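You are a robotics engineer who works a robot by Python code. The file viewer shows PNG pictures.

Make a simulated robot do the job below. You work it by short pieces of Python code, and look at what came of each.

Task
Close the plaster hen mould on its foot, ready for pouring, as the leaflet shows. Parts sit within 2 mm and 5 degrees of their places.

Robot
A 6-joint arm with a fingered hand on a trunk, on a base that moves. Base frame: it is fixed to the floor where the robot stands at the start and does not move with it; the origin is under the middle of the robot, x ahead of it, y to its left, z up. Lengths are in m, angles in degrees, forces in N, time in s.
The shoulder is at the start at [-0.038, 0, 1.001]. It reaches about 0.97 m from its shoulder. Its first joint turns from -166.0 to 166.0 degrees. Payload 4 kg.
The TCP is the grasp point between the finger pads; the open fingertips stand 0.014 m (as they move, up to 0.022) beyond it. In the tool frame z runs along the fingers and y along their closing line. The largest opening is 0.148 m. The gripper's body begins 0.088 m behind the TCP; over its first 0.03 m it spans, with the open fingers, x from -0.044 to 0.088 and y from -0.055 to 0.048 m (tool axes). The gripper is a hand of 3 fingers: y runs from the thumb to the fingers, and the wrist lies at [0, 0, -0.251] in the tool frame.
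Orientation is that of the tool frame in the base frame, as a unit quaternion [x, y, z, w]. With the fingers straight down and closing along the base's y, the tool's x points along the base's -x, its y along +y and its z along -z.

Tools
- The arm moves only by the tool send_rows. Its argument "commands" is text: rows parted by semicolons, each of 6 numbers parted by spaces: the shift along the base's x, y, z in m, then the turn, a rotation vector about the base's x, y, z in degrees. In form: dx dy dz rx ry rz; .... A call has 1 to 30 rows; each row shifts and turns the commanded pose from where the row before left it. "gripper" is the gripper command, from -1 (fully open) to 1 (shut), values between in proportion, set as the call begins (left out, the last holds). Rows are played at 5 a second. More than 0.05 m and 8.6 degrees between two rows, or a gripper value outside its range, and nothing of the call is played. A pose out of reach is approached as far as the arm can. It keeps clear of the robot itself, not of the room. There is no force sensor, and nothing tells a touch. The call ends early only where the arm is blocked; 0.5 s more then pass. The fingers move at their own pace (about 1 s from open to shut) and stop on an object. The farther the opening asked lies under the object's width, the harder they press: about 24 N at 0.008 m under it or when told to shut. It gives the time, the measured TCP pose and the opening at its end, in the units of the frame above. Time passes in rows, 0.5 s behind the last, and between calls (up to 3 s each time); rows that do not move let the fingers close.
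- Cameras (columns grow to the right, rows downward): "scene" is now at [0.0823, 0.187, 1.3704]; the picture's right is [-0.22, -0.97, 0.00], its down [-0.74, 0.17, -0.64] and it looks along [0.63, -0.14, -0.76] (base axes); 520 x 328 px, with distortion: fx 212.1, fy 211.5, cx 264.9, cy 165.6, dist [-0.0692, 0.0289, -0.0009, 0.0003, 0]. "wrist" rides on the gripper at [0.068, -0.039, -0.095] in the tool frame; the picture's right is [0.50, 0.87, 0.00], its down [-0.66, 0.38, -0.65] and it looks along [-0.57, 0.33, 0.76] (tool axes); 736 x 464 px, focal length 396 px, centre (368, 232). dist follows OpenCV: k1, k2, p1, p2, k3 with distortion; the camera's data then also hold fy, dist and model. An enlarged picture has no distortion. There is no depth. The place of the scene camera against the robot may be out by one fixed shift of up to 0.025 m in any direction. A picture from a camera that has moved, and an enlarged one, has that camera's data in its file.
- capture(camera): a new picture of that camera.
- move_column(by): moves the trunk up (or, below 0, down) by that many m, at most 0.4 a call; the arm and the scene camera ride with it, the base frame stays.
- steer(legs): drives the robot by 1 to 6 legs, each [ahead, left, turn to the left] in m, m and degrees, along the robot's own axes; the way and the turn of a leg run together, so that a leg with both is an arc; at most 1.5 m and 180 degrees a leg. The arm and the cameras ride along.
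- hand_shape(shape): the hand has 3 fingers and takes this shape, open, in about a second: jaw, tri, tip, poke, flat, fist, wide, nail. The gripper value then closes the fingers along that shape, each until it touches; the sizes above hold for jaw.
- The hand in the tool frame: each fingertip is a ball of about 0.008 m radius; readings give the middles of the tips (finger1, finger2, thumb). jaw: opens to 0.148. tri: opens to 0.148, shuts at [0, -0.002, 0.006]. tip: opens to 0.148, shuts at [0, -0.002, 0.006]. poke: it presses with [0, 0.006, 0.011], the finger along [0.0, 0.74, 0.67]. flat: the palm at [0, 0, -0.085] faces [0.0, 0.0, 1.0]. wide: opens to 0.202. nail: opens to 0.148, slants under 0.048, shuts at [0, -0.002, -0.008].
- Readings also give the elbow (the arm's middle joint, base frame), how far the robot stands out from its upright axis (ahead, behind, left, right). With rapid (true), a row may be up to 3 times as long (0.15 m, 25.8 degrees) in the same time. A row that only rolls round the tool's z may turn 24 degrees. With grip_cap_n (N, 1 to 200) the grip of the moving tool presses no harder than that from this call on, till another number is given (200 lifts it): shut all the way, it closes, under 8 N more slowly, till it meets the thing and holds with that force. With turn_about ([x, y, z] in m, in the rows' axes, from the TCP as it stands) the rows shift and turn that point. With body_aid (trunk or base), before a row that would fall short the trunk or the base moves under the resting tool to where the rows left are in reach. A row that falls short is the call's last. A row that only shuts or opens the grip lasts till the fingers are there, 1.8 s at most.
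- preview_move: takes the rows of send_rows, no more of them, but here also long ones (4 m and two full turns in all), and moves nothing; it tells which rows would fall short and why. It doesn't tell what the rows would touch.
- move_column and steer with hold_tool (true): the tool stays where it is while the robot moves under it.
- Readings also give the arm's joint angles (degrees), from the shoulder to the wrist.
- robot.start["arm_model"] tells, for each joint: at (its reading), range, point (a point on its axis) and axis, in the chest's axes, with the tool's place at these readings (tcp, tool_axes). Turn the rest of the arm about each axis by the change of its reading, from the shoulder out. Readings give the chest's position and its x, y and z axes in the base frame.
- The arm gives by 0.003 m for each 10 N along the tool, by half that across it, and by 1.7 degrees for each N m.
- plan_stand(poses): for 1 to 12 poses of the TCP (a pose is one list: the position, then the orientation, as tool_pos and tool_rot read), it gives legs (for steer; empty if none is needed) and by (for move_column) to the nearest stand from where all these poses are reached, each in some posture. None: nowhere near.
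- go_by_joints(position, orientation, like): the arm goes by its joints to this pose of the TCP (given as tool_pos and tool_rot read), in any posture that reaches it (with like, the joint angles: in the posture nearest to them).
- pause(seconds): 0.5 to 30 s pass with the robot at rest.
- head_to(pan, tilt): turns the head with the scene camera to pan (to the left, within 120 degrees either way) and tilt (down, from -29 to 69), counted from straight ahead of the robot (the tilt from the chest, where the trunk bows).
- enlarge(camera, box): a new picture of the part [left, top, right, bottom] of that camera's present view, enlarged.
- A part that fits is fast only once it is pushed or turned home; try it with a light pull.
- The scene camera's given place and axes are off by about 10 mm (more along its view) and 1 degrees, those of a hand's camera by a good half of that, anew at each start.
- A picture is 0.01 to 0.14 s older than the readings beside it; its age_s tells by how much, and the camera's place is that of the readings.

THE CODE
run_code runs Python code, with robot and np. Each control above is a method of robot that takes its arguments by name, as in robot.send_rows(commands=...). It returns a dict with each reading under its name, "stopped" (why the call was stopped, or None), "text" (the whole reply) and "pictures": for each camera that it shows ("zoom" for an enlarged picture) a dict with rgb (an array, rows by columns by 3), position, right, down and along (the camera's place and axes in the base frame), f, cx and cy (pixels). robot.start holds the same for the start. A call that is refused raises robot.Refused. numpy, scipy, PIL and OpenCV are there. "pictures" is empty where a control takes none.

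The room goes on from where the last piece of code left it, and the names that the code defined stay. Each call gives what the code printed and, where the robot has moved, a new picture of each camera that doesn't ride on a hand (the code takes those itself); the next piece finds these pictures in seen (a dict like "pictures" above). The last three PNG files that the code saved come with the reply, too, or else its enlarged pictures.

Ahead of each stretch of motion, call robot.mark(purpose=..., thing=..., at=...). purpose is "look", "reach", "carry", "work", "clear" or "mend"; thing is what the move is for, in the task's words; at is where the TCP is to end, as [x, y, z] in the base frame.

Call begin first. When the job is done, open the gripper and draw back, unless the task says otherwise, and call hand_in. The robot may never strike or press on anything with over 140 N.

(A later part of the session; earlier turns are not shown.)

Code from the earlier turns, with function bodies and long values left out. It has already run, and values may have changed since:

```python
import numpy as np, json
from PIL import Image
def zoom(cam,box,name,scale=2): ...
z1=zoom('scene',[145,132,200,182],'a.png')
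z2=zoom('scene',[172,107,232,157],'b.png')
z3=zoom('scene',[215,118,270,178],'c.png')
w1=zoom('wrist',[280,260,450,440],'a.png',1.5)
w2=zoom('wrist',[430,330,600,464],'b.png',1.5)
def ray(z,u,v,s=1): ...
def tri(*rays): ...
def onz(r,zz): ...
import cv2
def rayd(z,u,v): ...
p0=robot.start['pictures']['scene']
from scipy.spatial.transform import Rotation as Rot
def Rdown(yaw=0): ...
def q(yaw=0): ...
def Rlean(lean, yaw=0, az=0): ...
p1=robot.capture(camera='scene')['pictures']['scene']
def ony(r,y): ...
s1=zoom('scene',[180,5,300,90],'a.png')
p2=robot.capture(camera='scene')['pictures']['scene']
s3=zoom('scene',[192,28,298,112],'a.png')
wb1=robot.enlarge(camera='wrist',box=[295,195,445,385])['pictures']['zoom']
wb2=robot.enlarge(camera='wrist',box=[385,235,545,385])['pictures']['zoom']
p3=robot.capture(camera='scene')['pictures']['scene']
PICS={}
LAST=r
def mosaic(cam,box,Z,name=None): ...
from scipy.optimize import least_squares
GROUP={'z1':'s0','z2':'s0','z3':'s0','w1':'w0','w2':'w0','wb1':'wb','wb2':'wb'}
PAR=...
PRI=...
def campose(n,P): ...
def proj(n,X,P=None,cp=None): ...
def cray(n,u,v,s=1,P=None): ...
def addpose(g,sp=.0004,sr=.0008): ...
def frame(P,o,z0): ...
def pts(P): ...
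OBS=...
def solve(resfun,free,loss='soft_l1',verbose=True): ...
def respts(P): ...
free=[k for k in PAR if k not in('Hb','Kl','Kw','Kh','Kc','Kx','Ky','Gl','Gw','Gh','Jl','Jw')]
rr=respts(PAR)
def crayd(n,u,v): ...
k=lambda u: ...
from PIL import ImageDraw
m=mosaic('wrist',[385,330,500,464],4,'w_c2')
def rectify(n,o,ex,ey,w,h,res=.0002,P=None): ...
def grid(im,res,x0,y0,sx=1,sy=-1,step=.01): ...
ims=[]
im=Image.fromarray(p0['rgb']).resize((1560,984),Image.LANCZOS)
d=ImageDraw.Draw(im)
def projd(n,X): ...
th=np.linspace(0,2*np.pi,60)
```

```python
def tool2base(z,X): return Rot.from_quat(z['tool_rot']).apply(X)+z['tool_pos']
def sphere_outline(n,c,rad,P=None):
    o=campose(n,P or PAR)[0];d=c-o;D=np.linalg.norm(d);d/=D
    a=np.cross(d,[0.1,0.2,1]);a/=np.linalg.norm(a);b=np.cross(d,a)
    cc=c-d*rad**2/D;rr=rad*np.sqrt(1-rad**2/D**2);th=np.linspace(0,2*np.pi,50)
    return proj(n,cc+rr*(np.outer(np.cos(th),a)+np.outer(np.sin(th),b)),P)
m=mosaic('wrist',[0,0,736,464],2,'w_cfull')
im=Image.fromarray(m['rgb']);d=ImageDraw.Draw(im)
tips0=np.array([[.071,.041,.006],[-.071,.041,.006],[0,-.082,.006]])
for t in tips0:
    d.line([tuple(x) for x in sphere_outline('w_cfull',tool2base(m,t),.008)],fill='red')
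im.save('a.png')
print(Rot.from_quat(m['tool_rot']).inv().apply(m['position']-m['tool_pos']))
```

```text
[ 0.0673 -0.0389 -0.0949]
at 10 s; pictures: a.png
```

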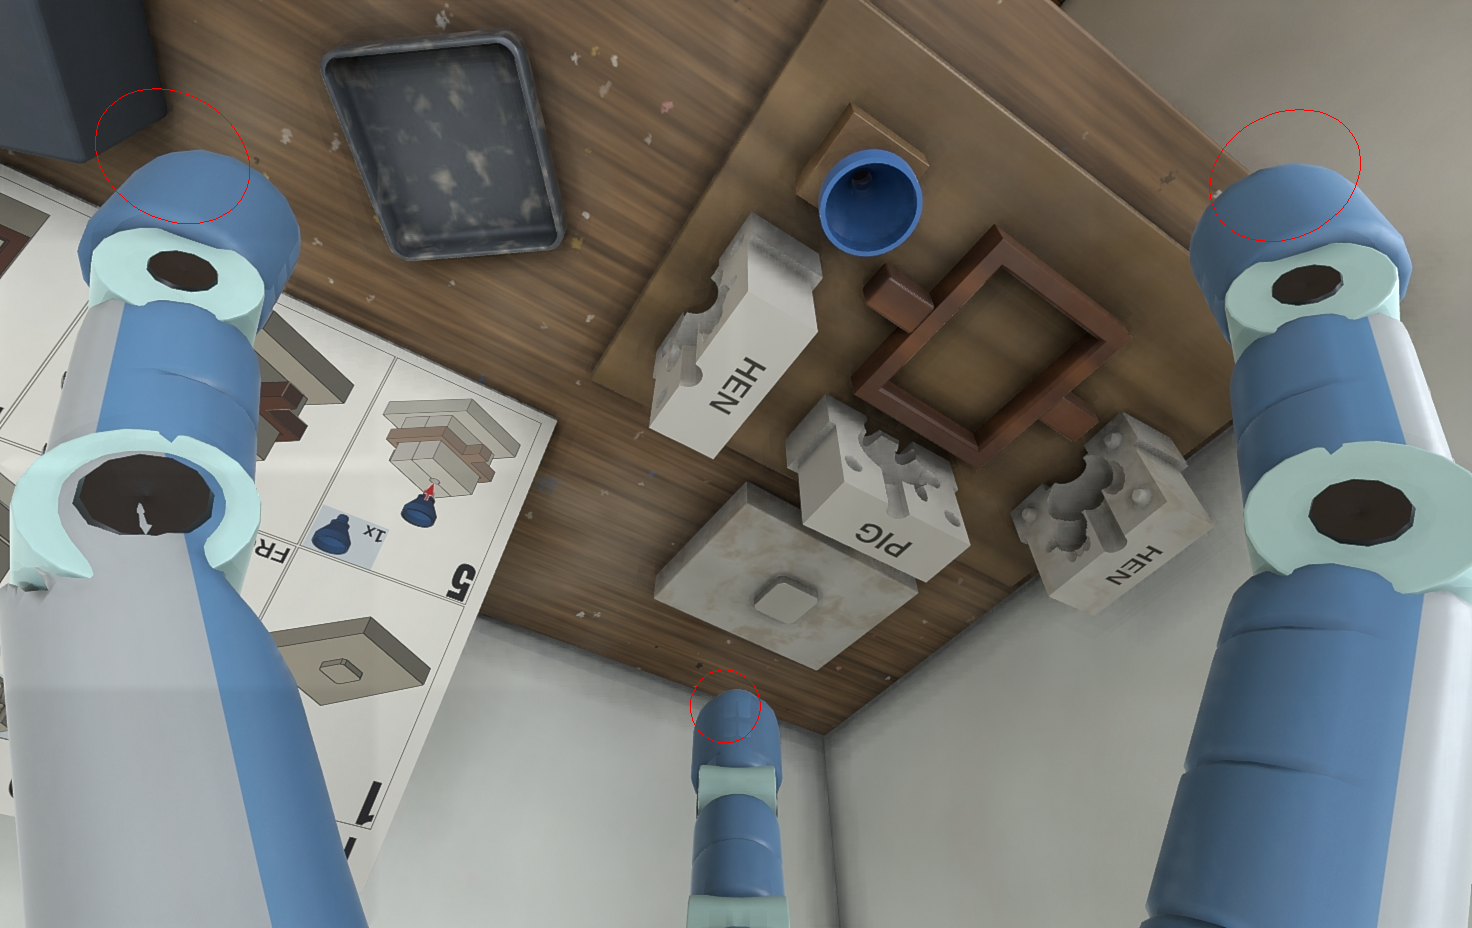

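```python
def tipres(P,n,tip,uvs,rad=.008):
    c=tool2base(PICS[n],tip);out=[]
    for u,v in uvs:
        o,d=cray(n,u,v,1,P);out.append(np.linalg.norm(np.cross(c-o,d))-rad)
    return np.array(out)
def bluemask(img):
    f=img.astype(float);return (f[...,2]-f[...,0])
img=PICS['w_cfull']['rgb'];bm=cv2.GaussianBlur(bluemask(img),(0,0),.7)
def topedge(us,v0,v1,thr=25):
    out=[]
    for u in us:
        col=bm[v0:v1,u];i=np.argmax(col>thr);out.append((u,v0+i-.5))
    return out
TO=[('w_cfull',tips0[2],topedge(range(165,240,15),142,200,35)),('w_cfull',tips0[0],topedge(range(1260,1335,15),150,200)),('w_cfull',tips0[1],topedge(range(717,760,8),675,720))]
print(TO)
for rad in(.008,.009):
    def f(x):
        P=dict(PAR);P.update(wtx=x[0],wty=x[1],wtz=x[2])
        return np.r_[np.concatenate([tipres(P,*t,rad) for t in TO])/.0005,x/.006]
    s=least_squares(f,np.zeros(3),x_scale=.001);print(rad,s.x,s.fun.round(1),np.sqrt(np.diag(np.linalg.inv(s.jac.T@s.jac))))
P=dict(PAR);P.update(wtx=s.x[0],wty=s.x[1],wtz=s.x[2])
im=Image.fromarray(img);d=ImageDraw.Draw(im)
for t in tips0: d.line([tuple(x) for x in sphere_outline('w_cfull',tool2base(PICS['w_cfull'],t),.008,P)],fill='red')
im.save('a.png')
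m=mosaic('scene',[325,10,460,130],5,'s_hand')
im=Image.fromarray(m['rgb']);d=ImageDraw.Draw(im)
for t in tips0: d.line([tuple(x) for x in sphere_outline('s_hand',tool2base(m,t),.008)],fill='red')
im.resize((im.width*2,im.height*2),Image.LANCZOS).save('b.png')
```

```text
[('w_cfull', array([ 0.   , -0.082,  0.006]), [(165, np.float64(154.5)), (180, np.float64(151.5)), (195, np.float64(150.5)), (210, np.float64(152.5)), (225, np.float64(155.5))]), ('w_cfull', array([0.071, 0.041, 0.006]), [(1260, np.float64(170.5)), (1275, np.float64(166.5)), (1290, np.float64(162.5)), (1305, np.float64(163.5)), (1320, np.float64(165.5))]), ('w_cfull', array([-0.071,  0.041,  0.006]), [(717, np.float64(698.5)), (725, np.float64(692.5)), (733, np.float64(690.5)), (741, np.float64(689.5)), (749, np.float64(691.5)), (757, np.float64(697.5))])]
0.008 [-0.0026 -0.0052 -0.0046] [ 0.1 -0.5 -0.9 -1.3 -1.2  0.9  0.6  0.9  0.6  0.8 -0.8 -0.1 -0.1  0.4
  0.5 -0.  -0.4 -0.9 -0.8] [0.0004 0.0002 0.0004]
0.009 [-0.0026 -0.0063 -0.0046] [-0.2 -0.6 -0.8 -1.1 -1.1  0.9  0.7  1.   0.7  0.7 -1.  -0.2  0.   0.5
  0.5 -0.3 -0.4 -1.  -0.8] [0.0004 0.0001 0.0004]
at 10 s; pictures: a.png, b.png
```

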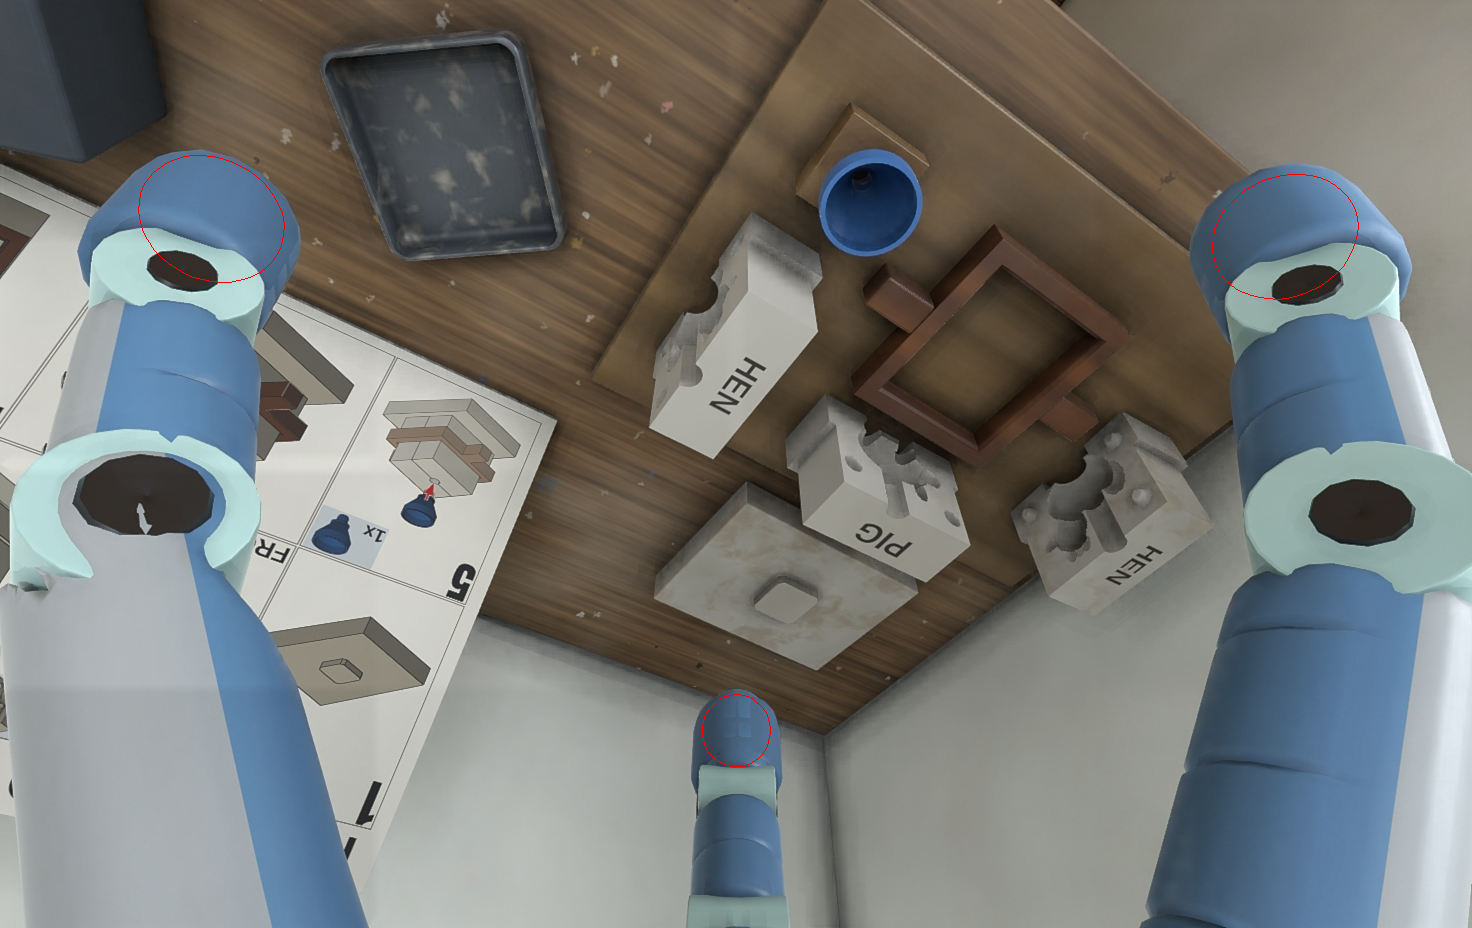

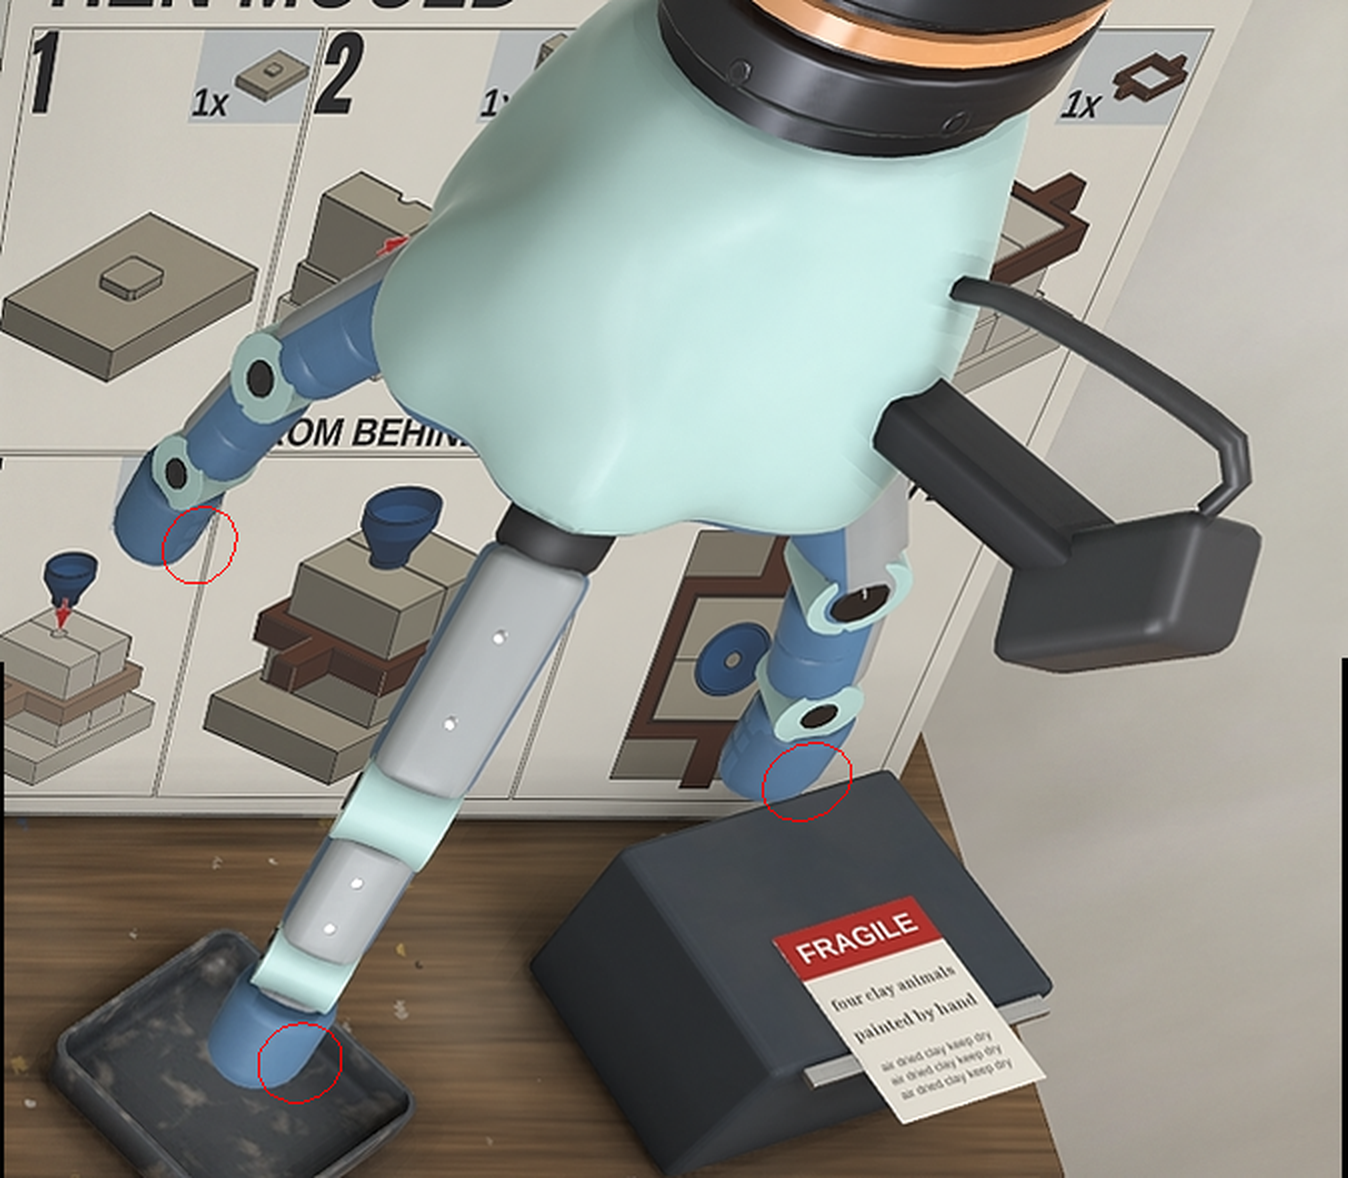

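```python
GROUP.update(w_cfull='w_c',w_c2='w_c',s_hand='s_c')
STIP=[('s_hand',tips0[1],(153,527)),('s_hand',tips0[0],(254,1046)),('s_hand',tips0[2],(765,762))]
def restips(P):
    a=np.concatenate([tipres(P,*t,.0084) for t in TO])/.0015
    b=np.concatenate([(proj(n,tool2base(PICS[n],t),P)[0]-(np.array(uv)+.5)/2+.5)/4 for n,t,uv in STIP])
    return np.r_[a,b]
s=solve(lambda P:np.r_[respts(P),restips(P)],free);rr=respts(PAR);print(np.sqrt(np.mean(rr**2)),np.abs(rr).max(),restips(PAR).round(1))
AM=robot.start['arm_model']
def shoulder(r): return np.array(r['chest position'])+.03*np.array(r['chest axes'])[0]
print(np.array(LAST['chest axes']),shoulder(LAST))
```

```text
wrx=0.0071±0.0017; wry=0.0087±0.0025; wrz=-0.0117±0.0023; wtx=-0.0030±0.0012; wty=-0.0050±0.0007; wtz=-0.0056±0.0012; srx=-0.0013±0.0021; sry=-0.0051±0.0025; srz=0.0122±0.0025; stx=0.0010±0.0064; sty=0.0051±0.0037; stz=0.0028±0.0046; sbx=-0.0037±0.0032; sby=-0.0075±0.0067; sbz=-0.0065±0.0050; wf=-0.0029±0.0026; sf=0.0006±0.0020; zb=0.7685±0.0016; L=0.0997±0.0004; T=0.0417±0.0002; H=0.0842±0.0004; Lb=0.1106±0.0006; Tb=0.0468±0.0003; Ax=0.6536±0.0016; Ay=0.4001±0.0016; Aa=1.6327±0.2066; Bx=0.6632±0.0014; By=0.1085±0.0010; Ba=-1.9967±0.1931; Px=0.6918±0.0015; Py=0.2733±0.0013; Pa=-91.7568±0.2329; Fx=0.8599±0.0021; Fy=0.2966±0.0017; Fa=-4.4110±0.1850; Fl=0.1286±0.0007; Fw=0.1690±0.0007; Fz=0.7845±0.0018; zt=0.7603±0.0020; Rx=0.6101±0.0015; Ry=0.2838±0.0013; Ra=-3.6382±0.1784; Rl=0.1269±0.0005; Rw=0.1106±0.0005; Rh=0.0195±0.0004; Il=0.1047±0.0005; Iw=0.0894±0.0005
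0.6652401930592593 4.297840422407376 [ 0.6  0.3  0.1 -0.2 -0.4  0.4  0.3  0.4  0.3  0.3  0.   0.  -0.1 -0.1
 -0.3 -0.7  1.5  0.4  0.8 -0.2  0.4  0.3]
[[ 0.9904  0.     -0.138 ]
 [ 0.      1.      0.    ]
 [ 0.138   0.      0.9904]] [0.1573 0.0657 1.1191]
at 10 s; pictures: none, as the robot has not moved
```

```python
from scipy.spatial.transform import Slerp
from scipy.interpolate import CubicSpline, PchipInterpolator
def show(r):
    print('t',r['time_s'],'pos',r['tool_pos'],'rot',r['tool_rot'],'gap',r['finger_gap'],'\ntips',r['fingertips'],'\nq',r['joint angles'],'stopped',r['stopped'],'trunk',r['trunk travel left (down, up)'])
    if CMD is not None: print('err mm',((np.array(r['tool_pos'])-CMD[0])*1000).round(1),'deg',np.degrees((Rot.from_quat(r['tool_rot'])*CMD[1].inv()).as_rotvec()).round(2))
def gval(g): return float(np.clip(1-2*g/.148,-1,1))
def plan(way,v=.035,w=6.,start=None,ease=(True,True),n=None):
    """way: list of (pos,Rot); smooth path from the commanded pose"""
    s0=start or CMD
    Ps=np.array([s0[0]]+[np.array(p,float) for p,_ in way]);Rs=Rot.concatenate([s0[1]]+[R for _,R in way])
    seg=np.maximum(np.linalg.norm(np.diff(Ps,axis=0),axis=1)/v,np.degrees((Rs[1:]*Rs[:-1].inv()).magnitude())/w)+1e-6
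    T=np.r_[0,np.cumsum(seg)]
    fp=PchipInterpolator(T,Ps) if len(T)>2 else (lambda t:Ps[0]+np.outer(t/T[-1],Ps[1]-Ps[0]))
    fr=Slerp(T,Rs)
    N=n or int(np.ceil(T[-1]+1.0*sum(ease)))
    wts=np.ones(N)
    if N>=4:
        if ease[0]: wts[0]*=.35;wts[1]*=.75
        if ease[1]: wts[-1]*=.3;wts[-2]*=.7
    t=np.r_[0,np.cumsum(wts)];t=np.clip(t/t[-1]*T[-1],0,T[-1])
    return list(zip(fp(t)[1:],fr(t)[1:]))
def torows(poses,start=None):
    p,R=start or CMD;rows=[]
    for p2,R2 in poses:
        d=np.round(p2-p,5);rv=np.round(np.degrees((R2*R.inv()).as_rotvec()),3)
        rows.append(np.r_[d,rv]);p=p+d;R=Rot.from_rotvec(np.radians(rv))*R
    return rows,(p,R)
def rtxt(rows): return '; '.join(' '.join(f'{x:.5f}' for x in r) for r in rows)
def preview(poses):
    rows,_=torows(poses);r=robot.preview_move(commands=rtxt(rows));print(len(rows),'rows, max',max(np.linalg.norm(x[:3]) for x in rows).round(4),max(np.linalg.norm(x[3:]) for x in rows).round(1),r['text'].split('fingertips')[0].strip());return r
def go(poses,**kw):
    global CMD,LAST
    rows,end=torows(poses)
    r=robot.send_rows(commands=rtxt(rows),**kw);LAST=r;CMD=end;show(r)
    if r['stopped']: print(r['text']);CMD=(np.array(r['tool_pos']),Rot.from_quat(r['tool_rot']))
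    return r
def RZ(a): return Rot.from_euler('z',a,degrees=True)
def RX(a): return Rot.from_euler('x',a,degrees=True)
def RY(a): return Rot.from_euler('y',a,degrees=True)
def tipsat(r,z=.013): return np.array([[.866*r,.5*r,z],[-.866*r,.5*r,z],[0,-r,z]])
RgA=RY(-11)*RX(6)*Rdown(0)
def graspA(z=.013,r=.039,th=(.003,-.008,.060)):
    F=frame(PAR,'A',PAR['zb']);t=RgA.apply(tipsat(r,z));c=np.array(th)-t[2]
    print('tips in A frame',(t+c).round(4))
    return F(c),RZ(PAR['Aa'])*RgA
gA=graspA();print(gA[0],gA[1].as_quat())
CMD=None
r=robot.steer(legs=[[0,0.05,0]]);LAST=r;print(r['text'])
CMD=(np.array(r['tool_pos']),Rot.from_quat(r['tool_rot']))
pl=plan([(gA[0]+[-.02,-.035,.14],gA[1]),(gA[0]+[0,-.004,.07],gA[1])])
_=preview(pl)
```

```text
tips in A frame [[-0.0313  0.0502  0.0596]
 [ 0.035   0.0502  0.0724]
 [ 0.003  -0.008   0.06  ]]
[0.6525 0.4295 0.8452] [-0.0192  0.9939  0.0535  0.095 ]
time_s: 11.0
tool_pos: [0.5301, 0.1062, 1.1048]
tool_rot: [0.0, 1.0, 0.0, 0.0]
finger_gap: 0.148
shape: jaw
fingertips: [[0.0701, 0.0414, 0.0054], [-0.0708, 0.0418, 0.006], [-0.0002, -0.0823, 0.0057]]
joint angles: [1.5, -5.8, 0.0, 117.2, 0.2, 60.6, -91.6]
elbow: [0.2081, 0.1171, 1.4913]
trunk travel left (down, up): [-0.269, 0.047]
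robot x, y, heading: [0.1842, 0.1133, -0.1]
stands out: [0.428, 0.282, 0.335, 0.26]
chest position: [0.1287, 0.1148, 1.1237]
chest axes: [[0.9904, -0.0001, -0.138], [0.0, 1.0, -0.0004], [0.138, 0.0004, 0.9904]]
head pan, tilt: [0.0, 68.8]
14 rows, max 0.0403 1.3 every row is in reach
at 11 s; pictures: scene
```

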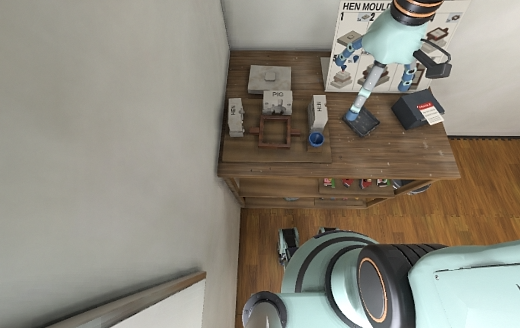

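```python
mosaic('scene',[218,58,338,158],6,'s_d');mosaic('wrist',[270,30,600,340],4,'w_d')
robot.mark(purpose='reach',thing='first hen half (with keys)',at=[float(x) for x in gA[0].round(4)])
r=go(pl,gripper=gval(.086))
m=mosaic('wrist',[0,0,736,464],2,'w_e');Image.fromarray(m['rgb']).save('a.png')
m=mosaic('scene',[200,20,345,158],5,'s_e');Image.fromarray(m['rgb']).resize((m['rgb'].shape[1]*2,m['rgb'].shape[0]*2),Image.LANCZOS).save('b.png')
zoom('scene',[330,0,470,100],'c.png')
```

```text
t 14.2 pos [0.6521, 0.4241, 0.915] rot [-0.02, 0.994, 0.054, 0.095] gap 0.0851 
tips [[0.044, 0.0245, 0.0049], [-0.0434, 0.0252, 0.0055], [-0.0004, -0.0512, 0.0057]] 
q [-32.8, 32.2, 0.0, 97.9, -8.9, 30.9, -52.9] stopped None trunk [-0.269, 0.047]
err mm [-0.4 -1.4 -0.2] deg [ 0.05 -0.01  0.1 ]
at 14 s; pictures: scene, a.png, b.png, c.png
```

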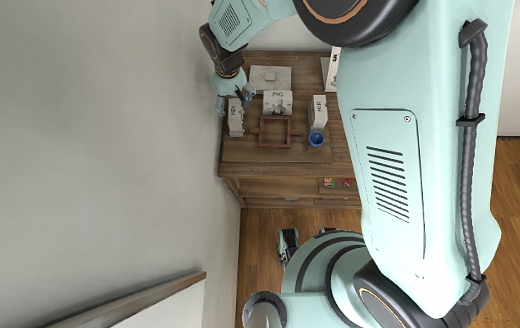

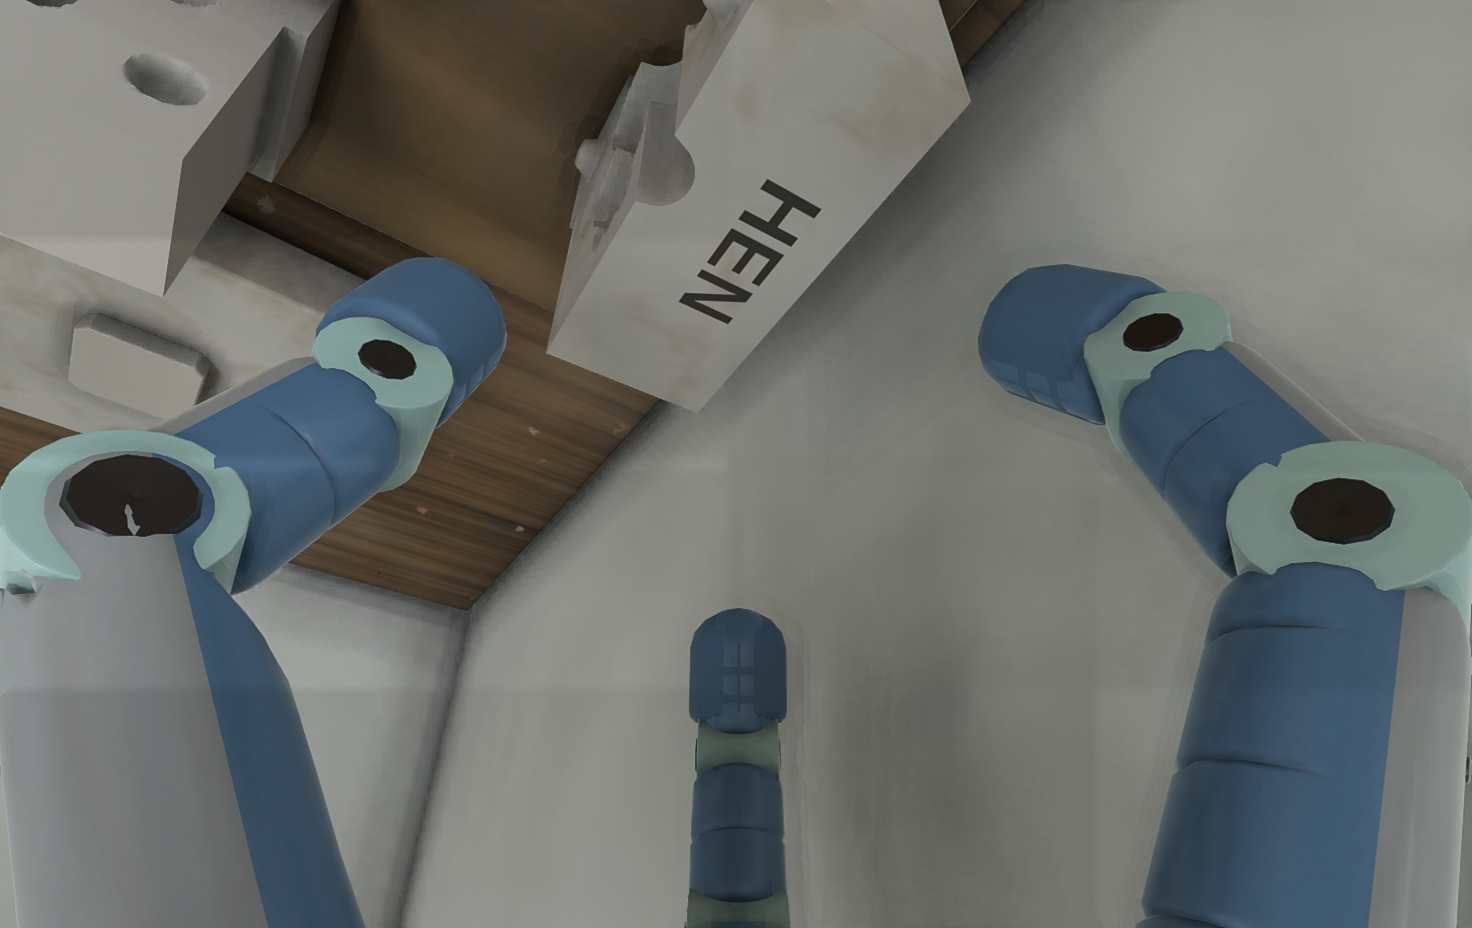

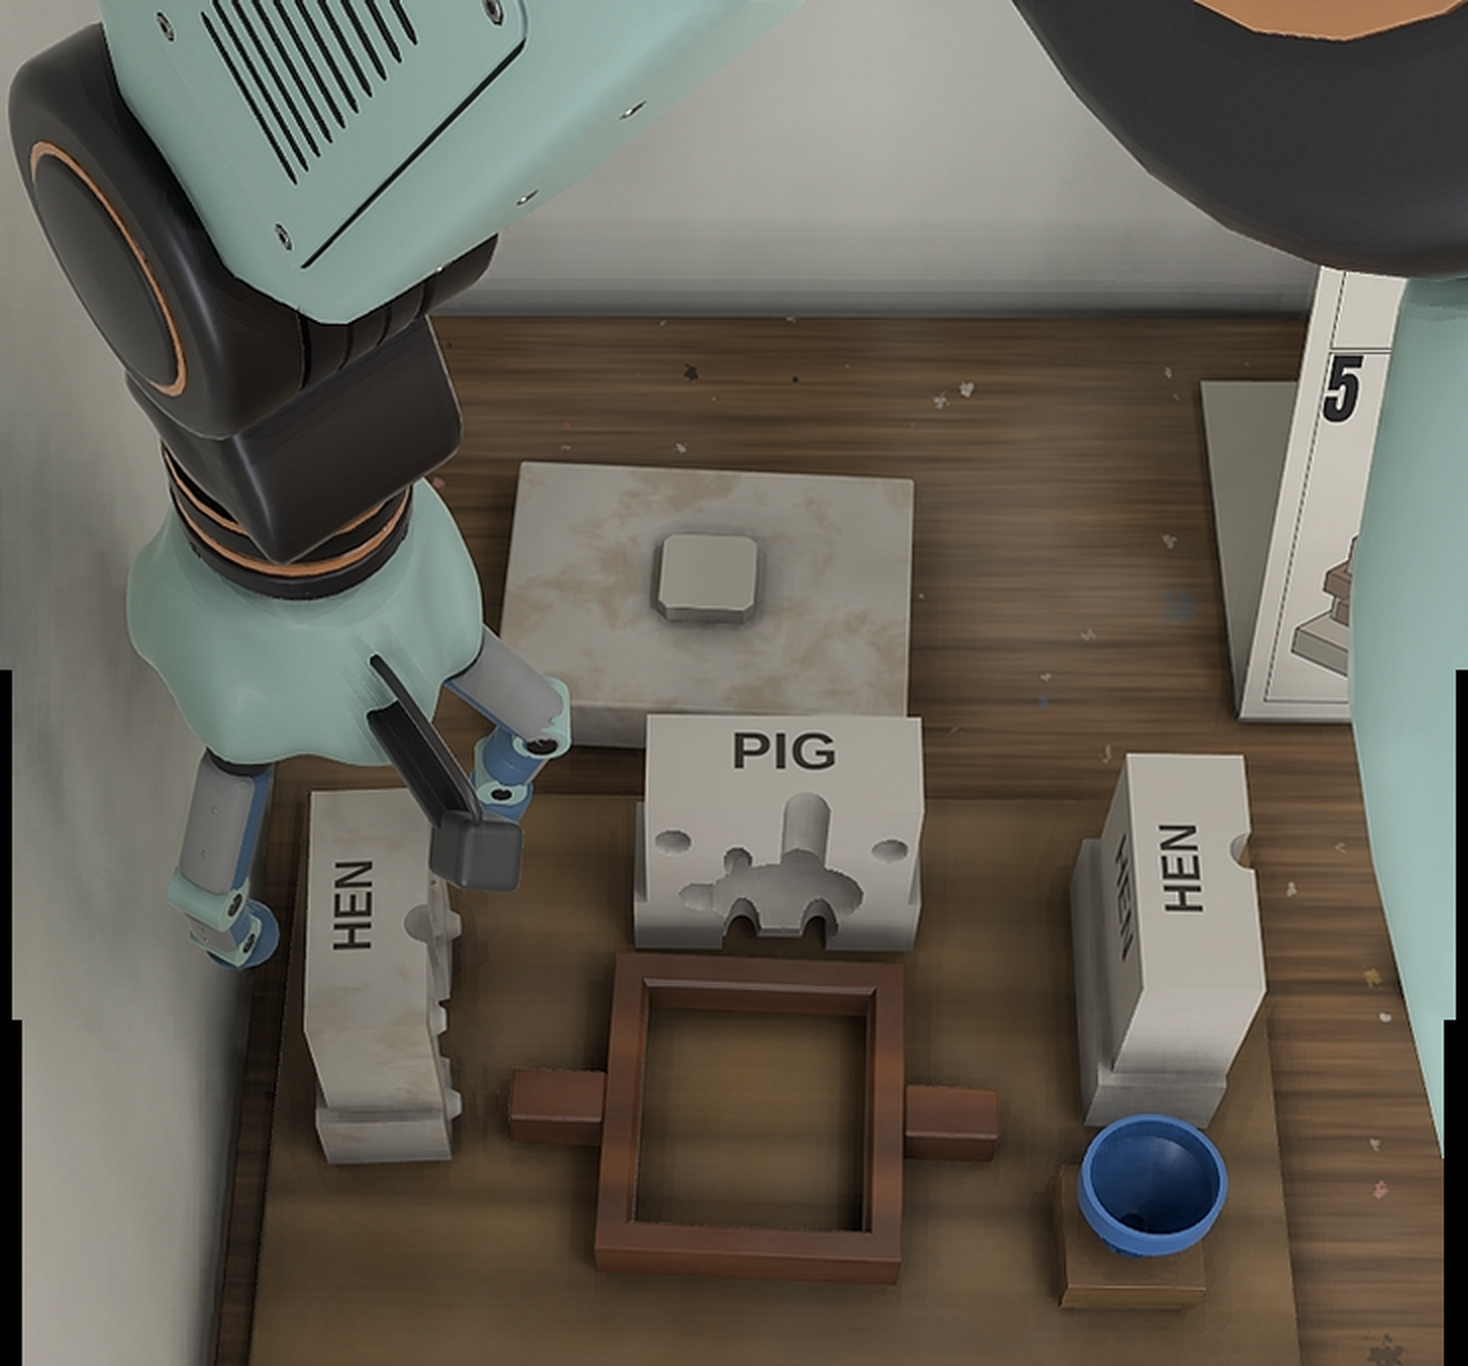

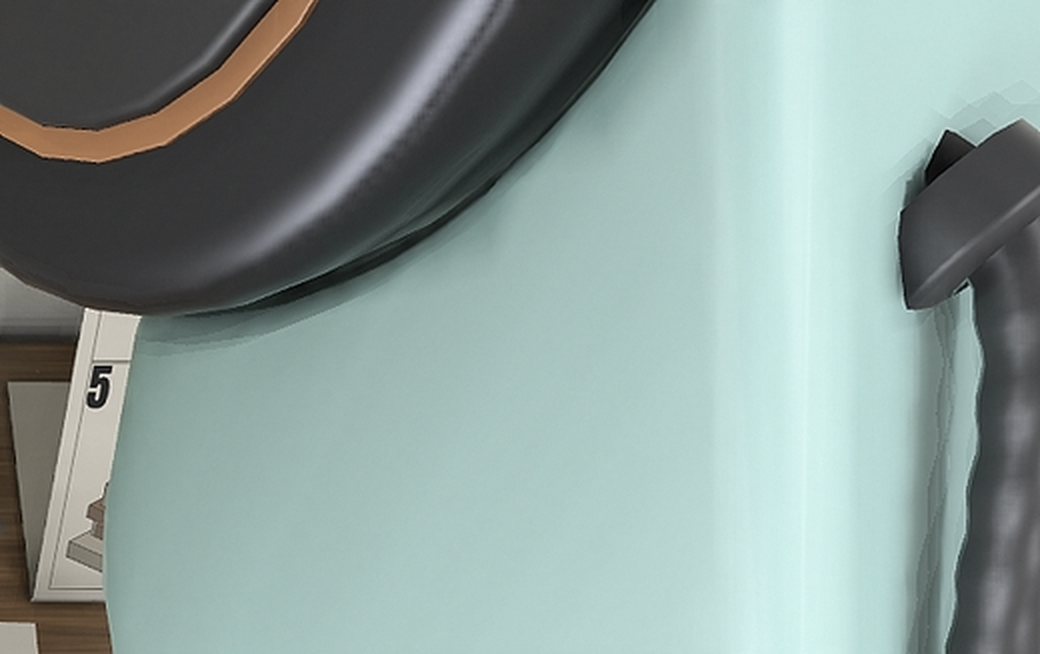

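```python
from scipy.ndimage import map_coordinates
PAR.update(Hb=.029,Kl=.039,Kw=.039,Kh=.008,Kc=.004,Jl=.102,Jw=.086,Gl=.018,Gw=.170,Gh=.0195,Ic=.002,Ux=.555,Uy=.143,Ua=0,Ur_=0,UR=.025,UH=.058,Ui=.022)
PAR.pop('Ur_')
ZOF={'A':'zb','B':'zb','P':'zb','R':'zb','U':'zb'}
def oframe(P,v):
    R=Rot.from_euler('xyz',[P.get(v+'r',0),P.get(v+'p',0),P[v+'a']],degrees=True).as_matrix()
    z=P[v+'z_'] if v+'z_' in P else (0. if v[0]=='F' else P[ZOF[v]])
    return R,np.array([P[v+'x'],P[v+'y'],z])
def seg(a,b): return (np.array(a,float),np.array(b,float))
def model(kind,P):
    E=[];B=[]
    if kind in 'ABP':
        L,T,H,Lb,Tb,Hb=P['L']/2,P['T'],P['H'],P['Lb']/2,P['Tb'],P['Hb']
        B=[((-L,0,0),(L,T,H)),((-Lb,0,0),(Lb,Tb,Hb))]
        E+=[seg((-L,T,H),(L,T,H)),seg((-L,0,H),(-.021,0,H)),seg((.021,0,H),(L,0,H))]
        for s in(-1,1):
            E+=[seg((s*L,0,H),(s*L,T,H)),seg((s*L,0,Hb+.004),(s*L,0,H)),seg((s*L,T,Hb+.004),(s*L,T,H)),seg((s*Lb,0,0),(s*Lb,0,Hb)),seg((s*Lb,Tb,0),(s*Lb,Tb,Hb)),
                seg((s*Lb,0,0),(s*Lb,Tb,0)),seg((s*Lb,0,Hb),(s*Lb,Tb,Hb)),seg((s*.024,0,0),(s*Lb,0,0))]
        E+=[seg((-Lb,Tb,0),(Lb,Tb,0)),seg((-Lb,Tb,Hb),(Lb,Tb,Hb))]
    elif kind=='F':
        a,b,z,z0=P['Fl']/2,P['Fw']/2,P['Fz'],P['zt'];k,l,c,h=P['Kl']/2,P['Kw']/2,P['Kc'],P['Fz']+P['Kh'];kx,ky=P['Kx'],P['Ky']
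        B=[((-a,-b,z0),(a,b,z)),((kx-k,ky-l+c,z),(kx+k,ky+l-c,h)),((kx-k+c,ky-l,z),(kx+k-c,ky+l,h))]
        for s in(-1,1):
            E+=[seg((s*a,-b,z),(s*a,b,z)),seg((-a,s*b,z),(a,s*b,z)),seg((s*a,-b,z0),(s*a,b,z0)),seg((-a,s*b,z0),(a,s*b,z0))]
            for zz in(z,h): E+=[seg((kx+s*k,ky-l+c,zz),(kx+s*k,ky+l-c,zz)),seg((kx-k+c,ky+s*l,zz),(kx+k-c,ky+s*l,zz))]
    elif kind=='R':
        a,b,h,i,j,m,n=P['Rl']/2,P['Rw']/2,P['Rh'],P['Il']/2,P['Iw']/2,P['Jl']/2,P['Jw']/2;g,w=P['Gl']/2,P['Gw']/2
        B=[((i,-b,0),(a,b,h)),((-a,-b,0),(-i,b,h)),((-a,j,0),(a,b,h)),((-a,-b,0),(a,-j,h)),((-g,b,0),(g,w,h)),((-g,-w,0),(g,-b,h)),
           ((m,-b,.002),(a,b,h-.002)),((-a,-b,.002),(-m,b,h-.002)),((-a,n,.002),(a,b,h-.002)),((-a,-b,.002),(a,-n,h-.002))]
        for s in(-1,1):
            for zz in(0,h):
                E+=[seg((s*a,-b,zz),(s*a,b,zz)),seg((-a,s*b,zz),(-g-.002,s*b,zz)),seg((g+.002,s*b,zz),(a,s*b,zz))]
            E+=[seg((s*i,-j,h),(s*i,j,h)),seg((-i,s*j,h),(i,s*j,h))]
            for t in(-1,1): E+=[seg((s*a,t*b,0),(s*a,t*b,h))]
    elif kind=='U':
        R_,H_=P['UR'],P['UH'];th=np.linspace(0,2*np.pi,37)
        for rad in(R_,P['Ui']):
            rad=rad/np.cos(np.radians(5))
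            E+=[seg((rad*np.cos(t0),rad*np.sin(t0),H_),(rad*np.cos(t1),rad*np.sin(t1),H_)) for t0,t1 in zip(th[:-1],th[1:])]
        B=[((-R_*.9,-R_*.9,H_-.02),(R_*.9,R_*.9,H_-.001))]
    return np.array(E),np.array(B,float)
STATE={};ST=dict(A='A',B='B',P='P',F='F',R='R',U='U')
for n in PICS: STATE[n]=dict(ST)
def handspheres(z):
    if 'tips' not in z: return np.zeros((0,4))
    S=[]
    for t in z['tips']:
        u=np.r_[t[:2]/np.linalg.norm(t[:2]),0];pts_=np.array([u*.033+[0,0,-.09],u*.068+[0,0,-.04],t+u*.004*(np.linalg.norm(t[:2])>.06)])
        for a,b in zip(pts_[:-1],pts_[1:]):
            for s in np.linspace(0,1,7): S.append(np.r_[a+(b-a)*s,.0145])
    if z['cam']=='scene':
        for zz in np.arange(-.12,-.3,-.03): S.append([0,0,zz,.062])
        S+=[[.07,-.04,-.10,.028],[.05,-.03,-.11,.025]]
    S=np.array(S);S[:,:3]=tool2base(z,S[:,:3]);return S
def visible(n,X,own=None):
    o=campose(n,PAR)[0];d=o-X;D=np.linalg.norm(d,axis=1);d=d/D[:,None];vis=np.ones(len(X),bool)
    for k,v in STATE[n].items():
        R,t=oframe(PAR,v);B=model(k,PAR)[1];Xl=(X-t)@R;dl=d@R
        for lo,hi in B:
            m=-.0003 if k==own else .001
            if k==own and k=='U': continue
            with np.errstate(divide='ignore',invalid='ignore'):
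                t0=(lo-m-Xl)/dl;t1=(hi+m-Xl)/dl
            tn=np.minimum(t0,t1).max(1);tf=np.maximum(t0,t1).min(1)
            vis&=~((tf>tn)&(tf>(0 if k==own else .006))&(tn<D))
    for c in handspheres(PICS[n]):
        w=c[:3]-X;a=(w*d).sum(1).clip(0,None);vis&=np.linalg.norm(w-a[:,None]*d,axis=1)>c[3]
    return vis
EOBS={}
def findedges(n,w=5,kinds=None,thr=2.0,step=.003):
    z=PICS[n]
    if 'g' not in z: z['g']=cv2.GaussianBlur(z['rgb'].astype(np.float32),(0,0),.8)
    img=z['g'];Hh,Ww=img.shape[:2];res=EOBS.setdefault(n,{});cp=campose(n,PAR)
    for k,v in STATE[n].items():
        if kinds and k not in kinds: continue
        E,_=model(k,PAR);R,t=oframe(PAR,v);idx=[];ss=[]
        for i,(a,b) in enumerate(E):
            l=np.linalg.norm(b-a);m=max(1,int((l-.003)/step));s=(np.arange(m)+.5)/m
            s=.5+(s-.5)*max(l-.003,0)/l;idx+=[i]*m;ss+=list(s)
        idx=np.array(idx);ss=np.array(ss);Xl=E[idx,0]+(E[idx,1]-E[idx,0])*ss[:,None];X=Xl@R.T+t
        dr=(E[idx,1]-E[idx,0]);dr=dr/np.linalg.norm(dr,axis=1)[:,None]@R.T
        uv=proj(n,X,cp=cp);tg=proj(n,X+dr*.001,cp=cp)-uv;tl=np.linalg.norm(tg,axis=1);tg/=tl[:,None];nr=np.c_[-tg[:,1],tg[:,0]]
        ok=visible(n,X,k)&((X-cp[0])@cp[1][:,2]>.02)&(uv[:,0]>w+8)&(uv[:,1]>w+8)&(uv[:,0]<Ww-w-8)&(uv[:,1]<Hh-w-8)
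        if not ok.any(): res.pop(k,None);continue
        idx,ss,uv,tg,nr,tl=idx[ok],ss[ok],uv[ok],tg[ok],nr[ok],tl[ok]
        a=np.arange(-w-1,w+1.01,.5);b=np.linspace(-1,1,7)*(.4 if k=='U' else 1.2)
        Q=uv[:,None,None]+a[None,:,None,None]*nr[:,None,None]+b[None,None,:,None]*(tg*tl[:,None])[:,None,None]
        prof=np.stack([map_coordinates(img[...,c],[Q[...,1],Q[...,0]],order=1,mode='nearest').mean(2) for c in range(3)],-1)
        g=np.linalg.norm(prof[:,2:]-prof[:,:-2],axis=2);aa=a[1:-1]
        j=np.argmax(g[:,1:-1]*(1-.3*(aa[1:-1]/w)**2),1)+1;I=np.arange(len(j));g0,g1,g2=g[I,j-1],g[I,j],g[I,j+1]
        good=(g1>thr)&(g1>=g0)&(g1>=g2)&(g1>1.6*np.median(g,1)*(w>=4))
        off=aa[j]+.5*np.clip(.5*(g0-g2)/(g0-2*g1+g2-1e-9),-1,1)
        res[k]=(idx[good],ss[good],(uv+off[:,None]*nr)[good],nr[good],np.clip(g1[good]/10,.3,1))
def resedges(P,names,sig=1.2):
    out=[];M={}
    for n in names:
        cp=campose(n,P)
        for k,(idx,ss,uv,nr,wt) in EOBS.get(n,{}).items():
            if k not in M: M[k]=model(k,P)[0]
            E=M[k];R,t=oframe(P,STATE[n][k]);X=(E[idx,0]+(E[idx,1]-E[idx,0])*ss[:,None])@R.T+t
            s=max(sig,.00025*cp[2]/np.linalg.norm(t+[0,0,.78*(k=='F')]-cp[0]))
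            out.append(((proj(n,X,cp=cp)-uv)*nr).sum(1)*wt/s)
    return np.concatenate(out)
def overlay(n,name,scale=1,crop=None,dots=True):
    z=PICS[n];im=Image.fromarray(z['rgb']);im=im.resize((int(im.width*scale),int(im.height*scale)),Image.LANCZOS);d=ImageDraw.Draw(im)
    for k,v in STATE[n].items():
        E,_=model(k,PAR);R,t=oframe(PAR,v);X=np.concatenate([a+(b-a)*np.linspace(0,1,max(2,int(np.linalg.norm(b-a)/.0015)))[:,None] for a,b in E])@R.T+t
        X=X[visible(n,X,k)]
        if len(X):
            for u,v_ in (proj(n,X)+.5)*scale-.5: d.ellipse([u-.8,v_-.8,u+.8,v_+.8],fill='red')
        if dots and k in EOBS.get(n,{}):
            for u,v_ in (EOBS[n][k][2]+.5)*scale-.5: d.ellipse([u-1,v_-1,u+1,v_+1],fill='lime')
    if crop: im=im.crop(crop)
    im.save(name)
for g in['s_d','w_d','s_e','w_e']: addpose(g)
u,_=tri(cray('s_c',1149,963,2),cray('w_c',503,251));print('funnel',u);PAR.update(Ux=u[0],Uy=u[1],UH=u[2]-PAR['zb'])
print('boss',tri(cray('s_c',636,226,2),cray('w_c',332,1047)))
overlay('w_e','a.png');overlay('w_d','b.png');overlay('s_e','c.png',2)
```

```text
funnel [0.557  0.1469 0.8223]
boss (array([0.8599, 0.2964, 0.7931]), np.float64(4.646593218351801e-05))
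at 14 s; pictures: a.png, b.png, c.png
```

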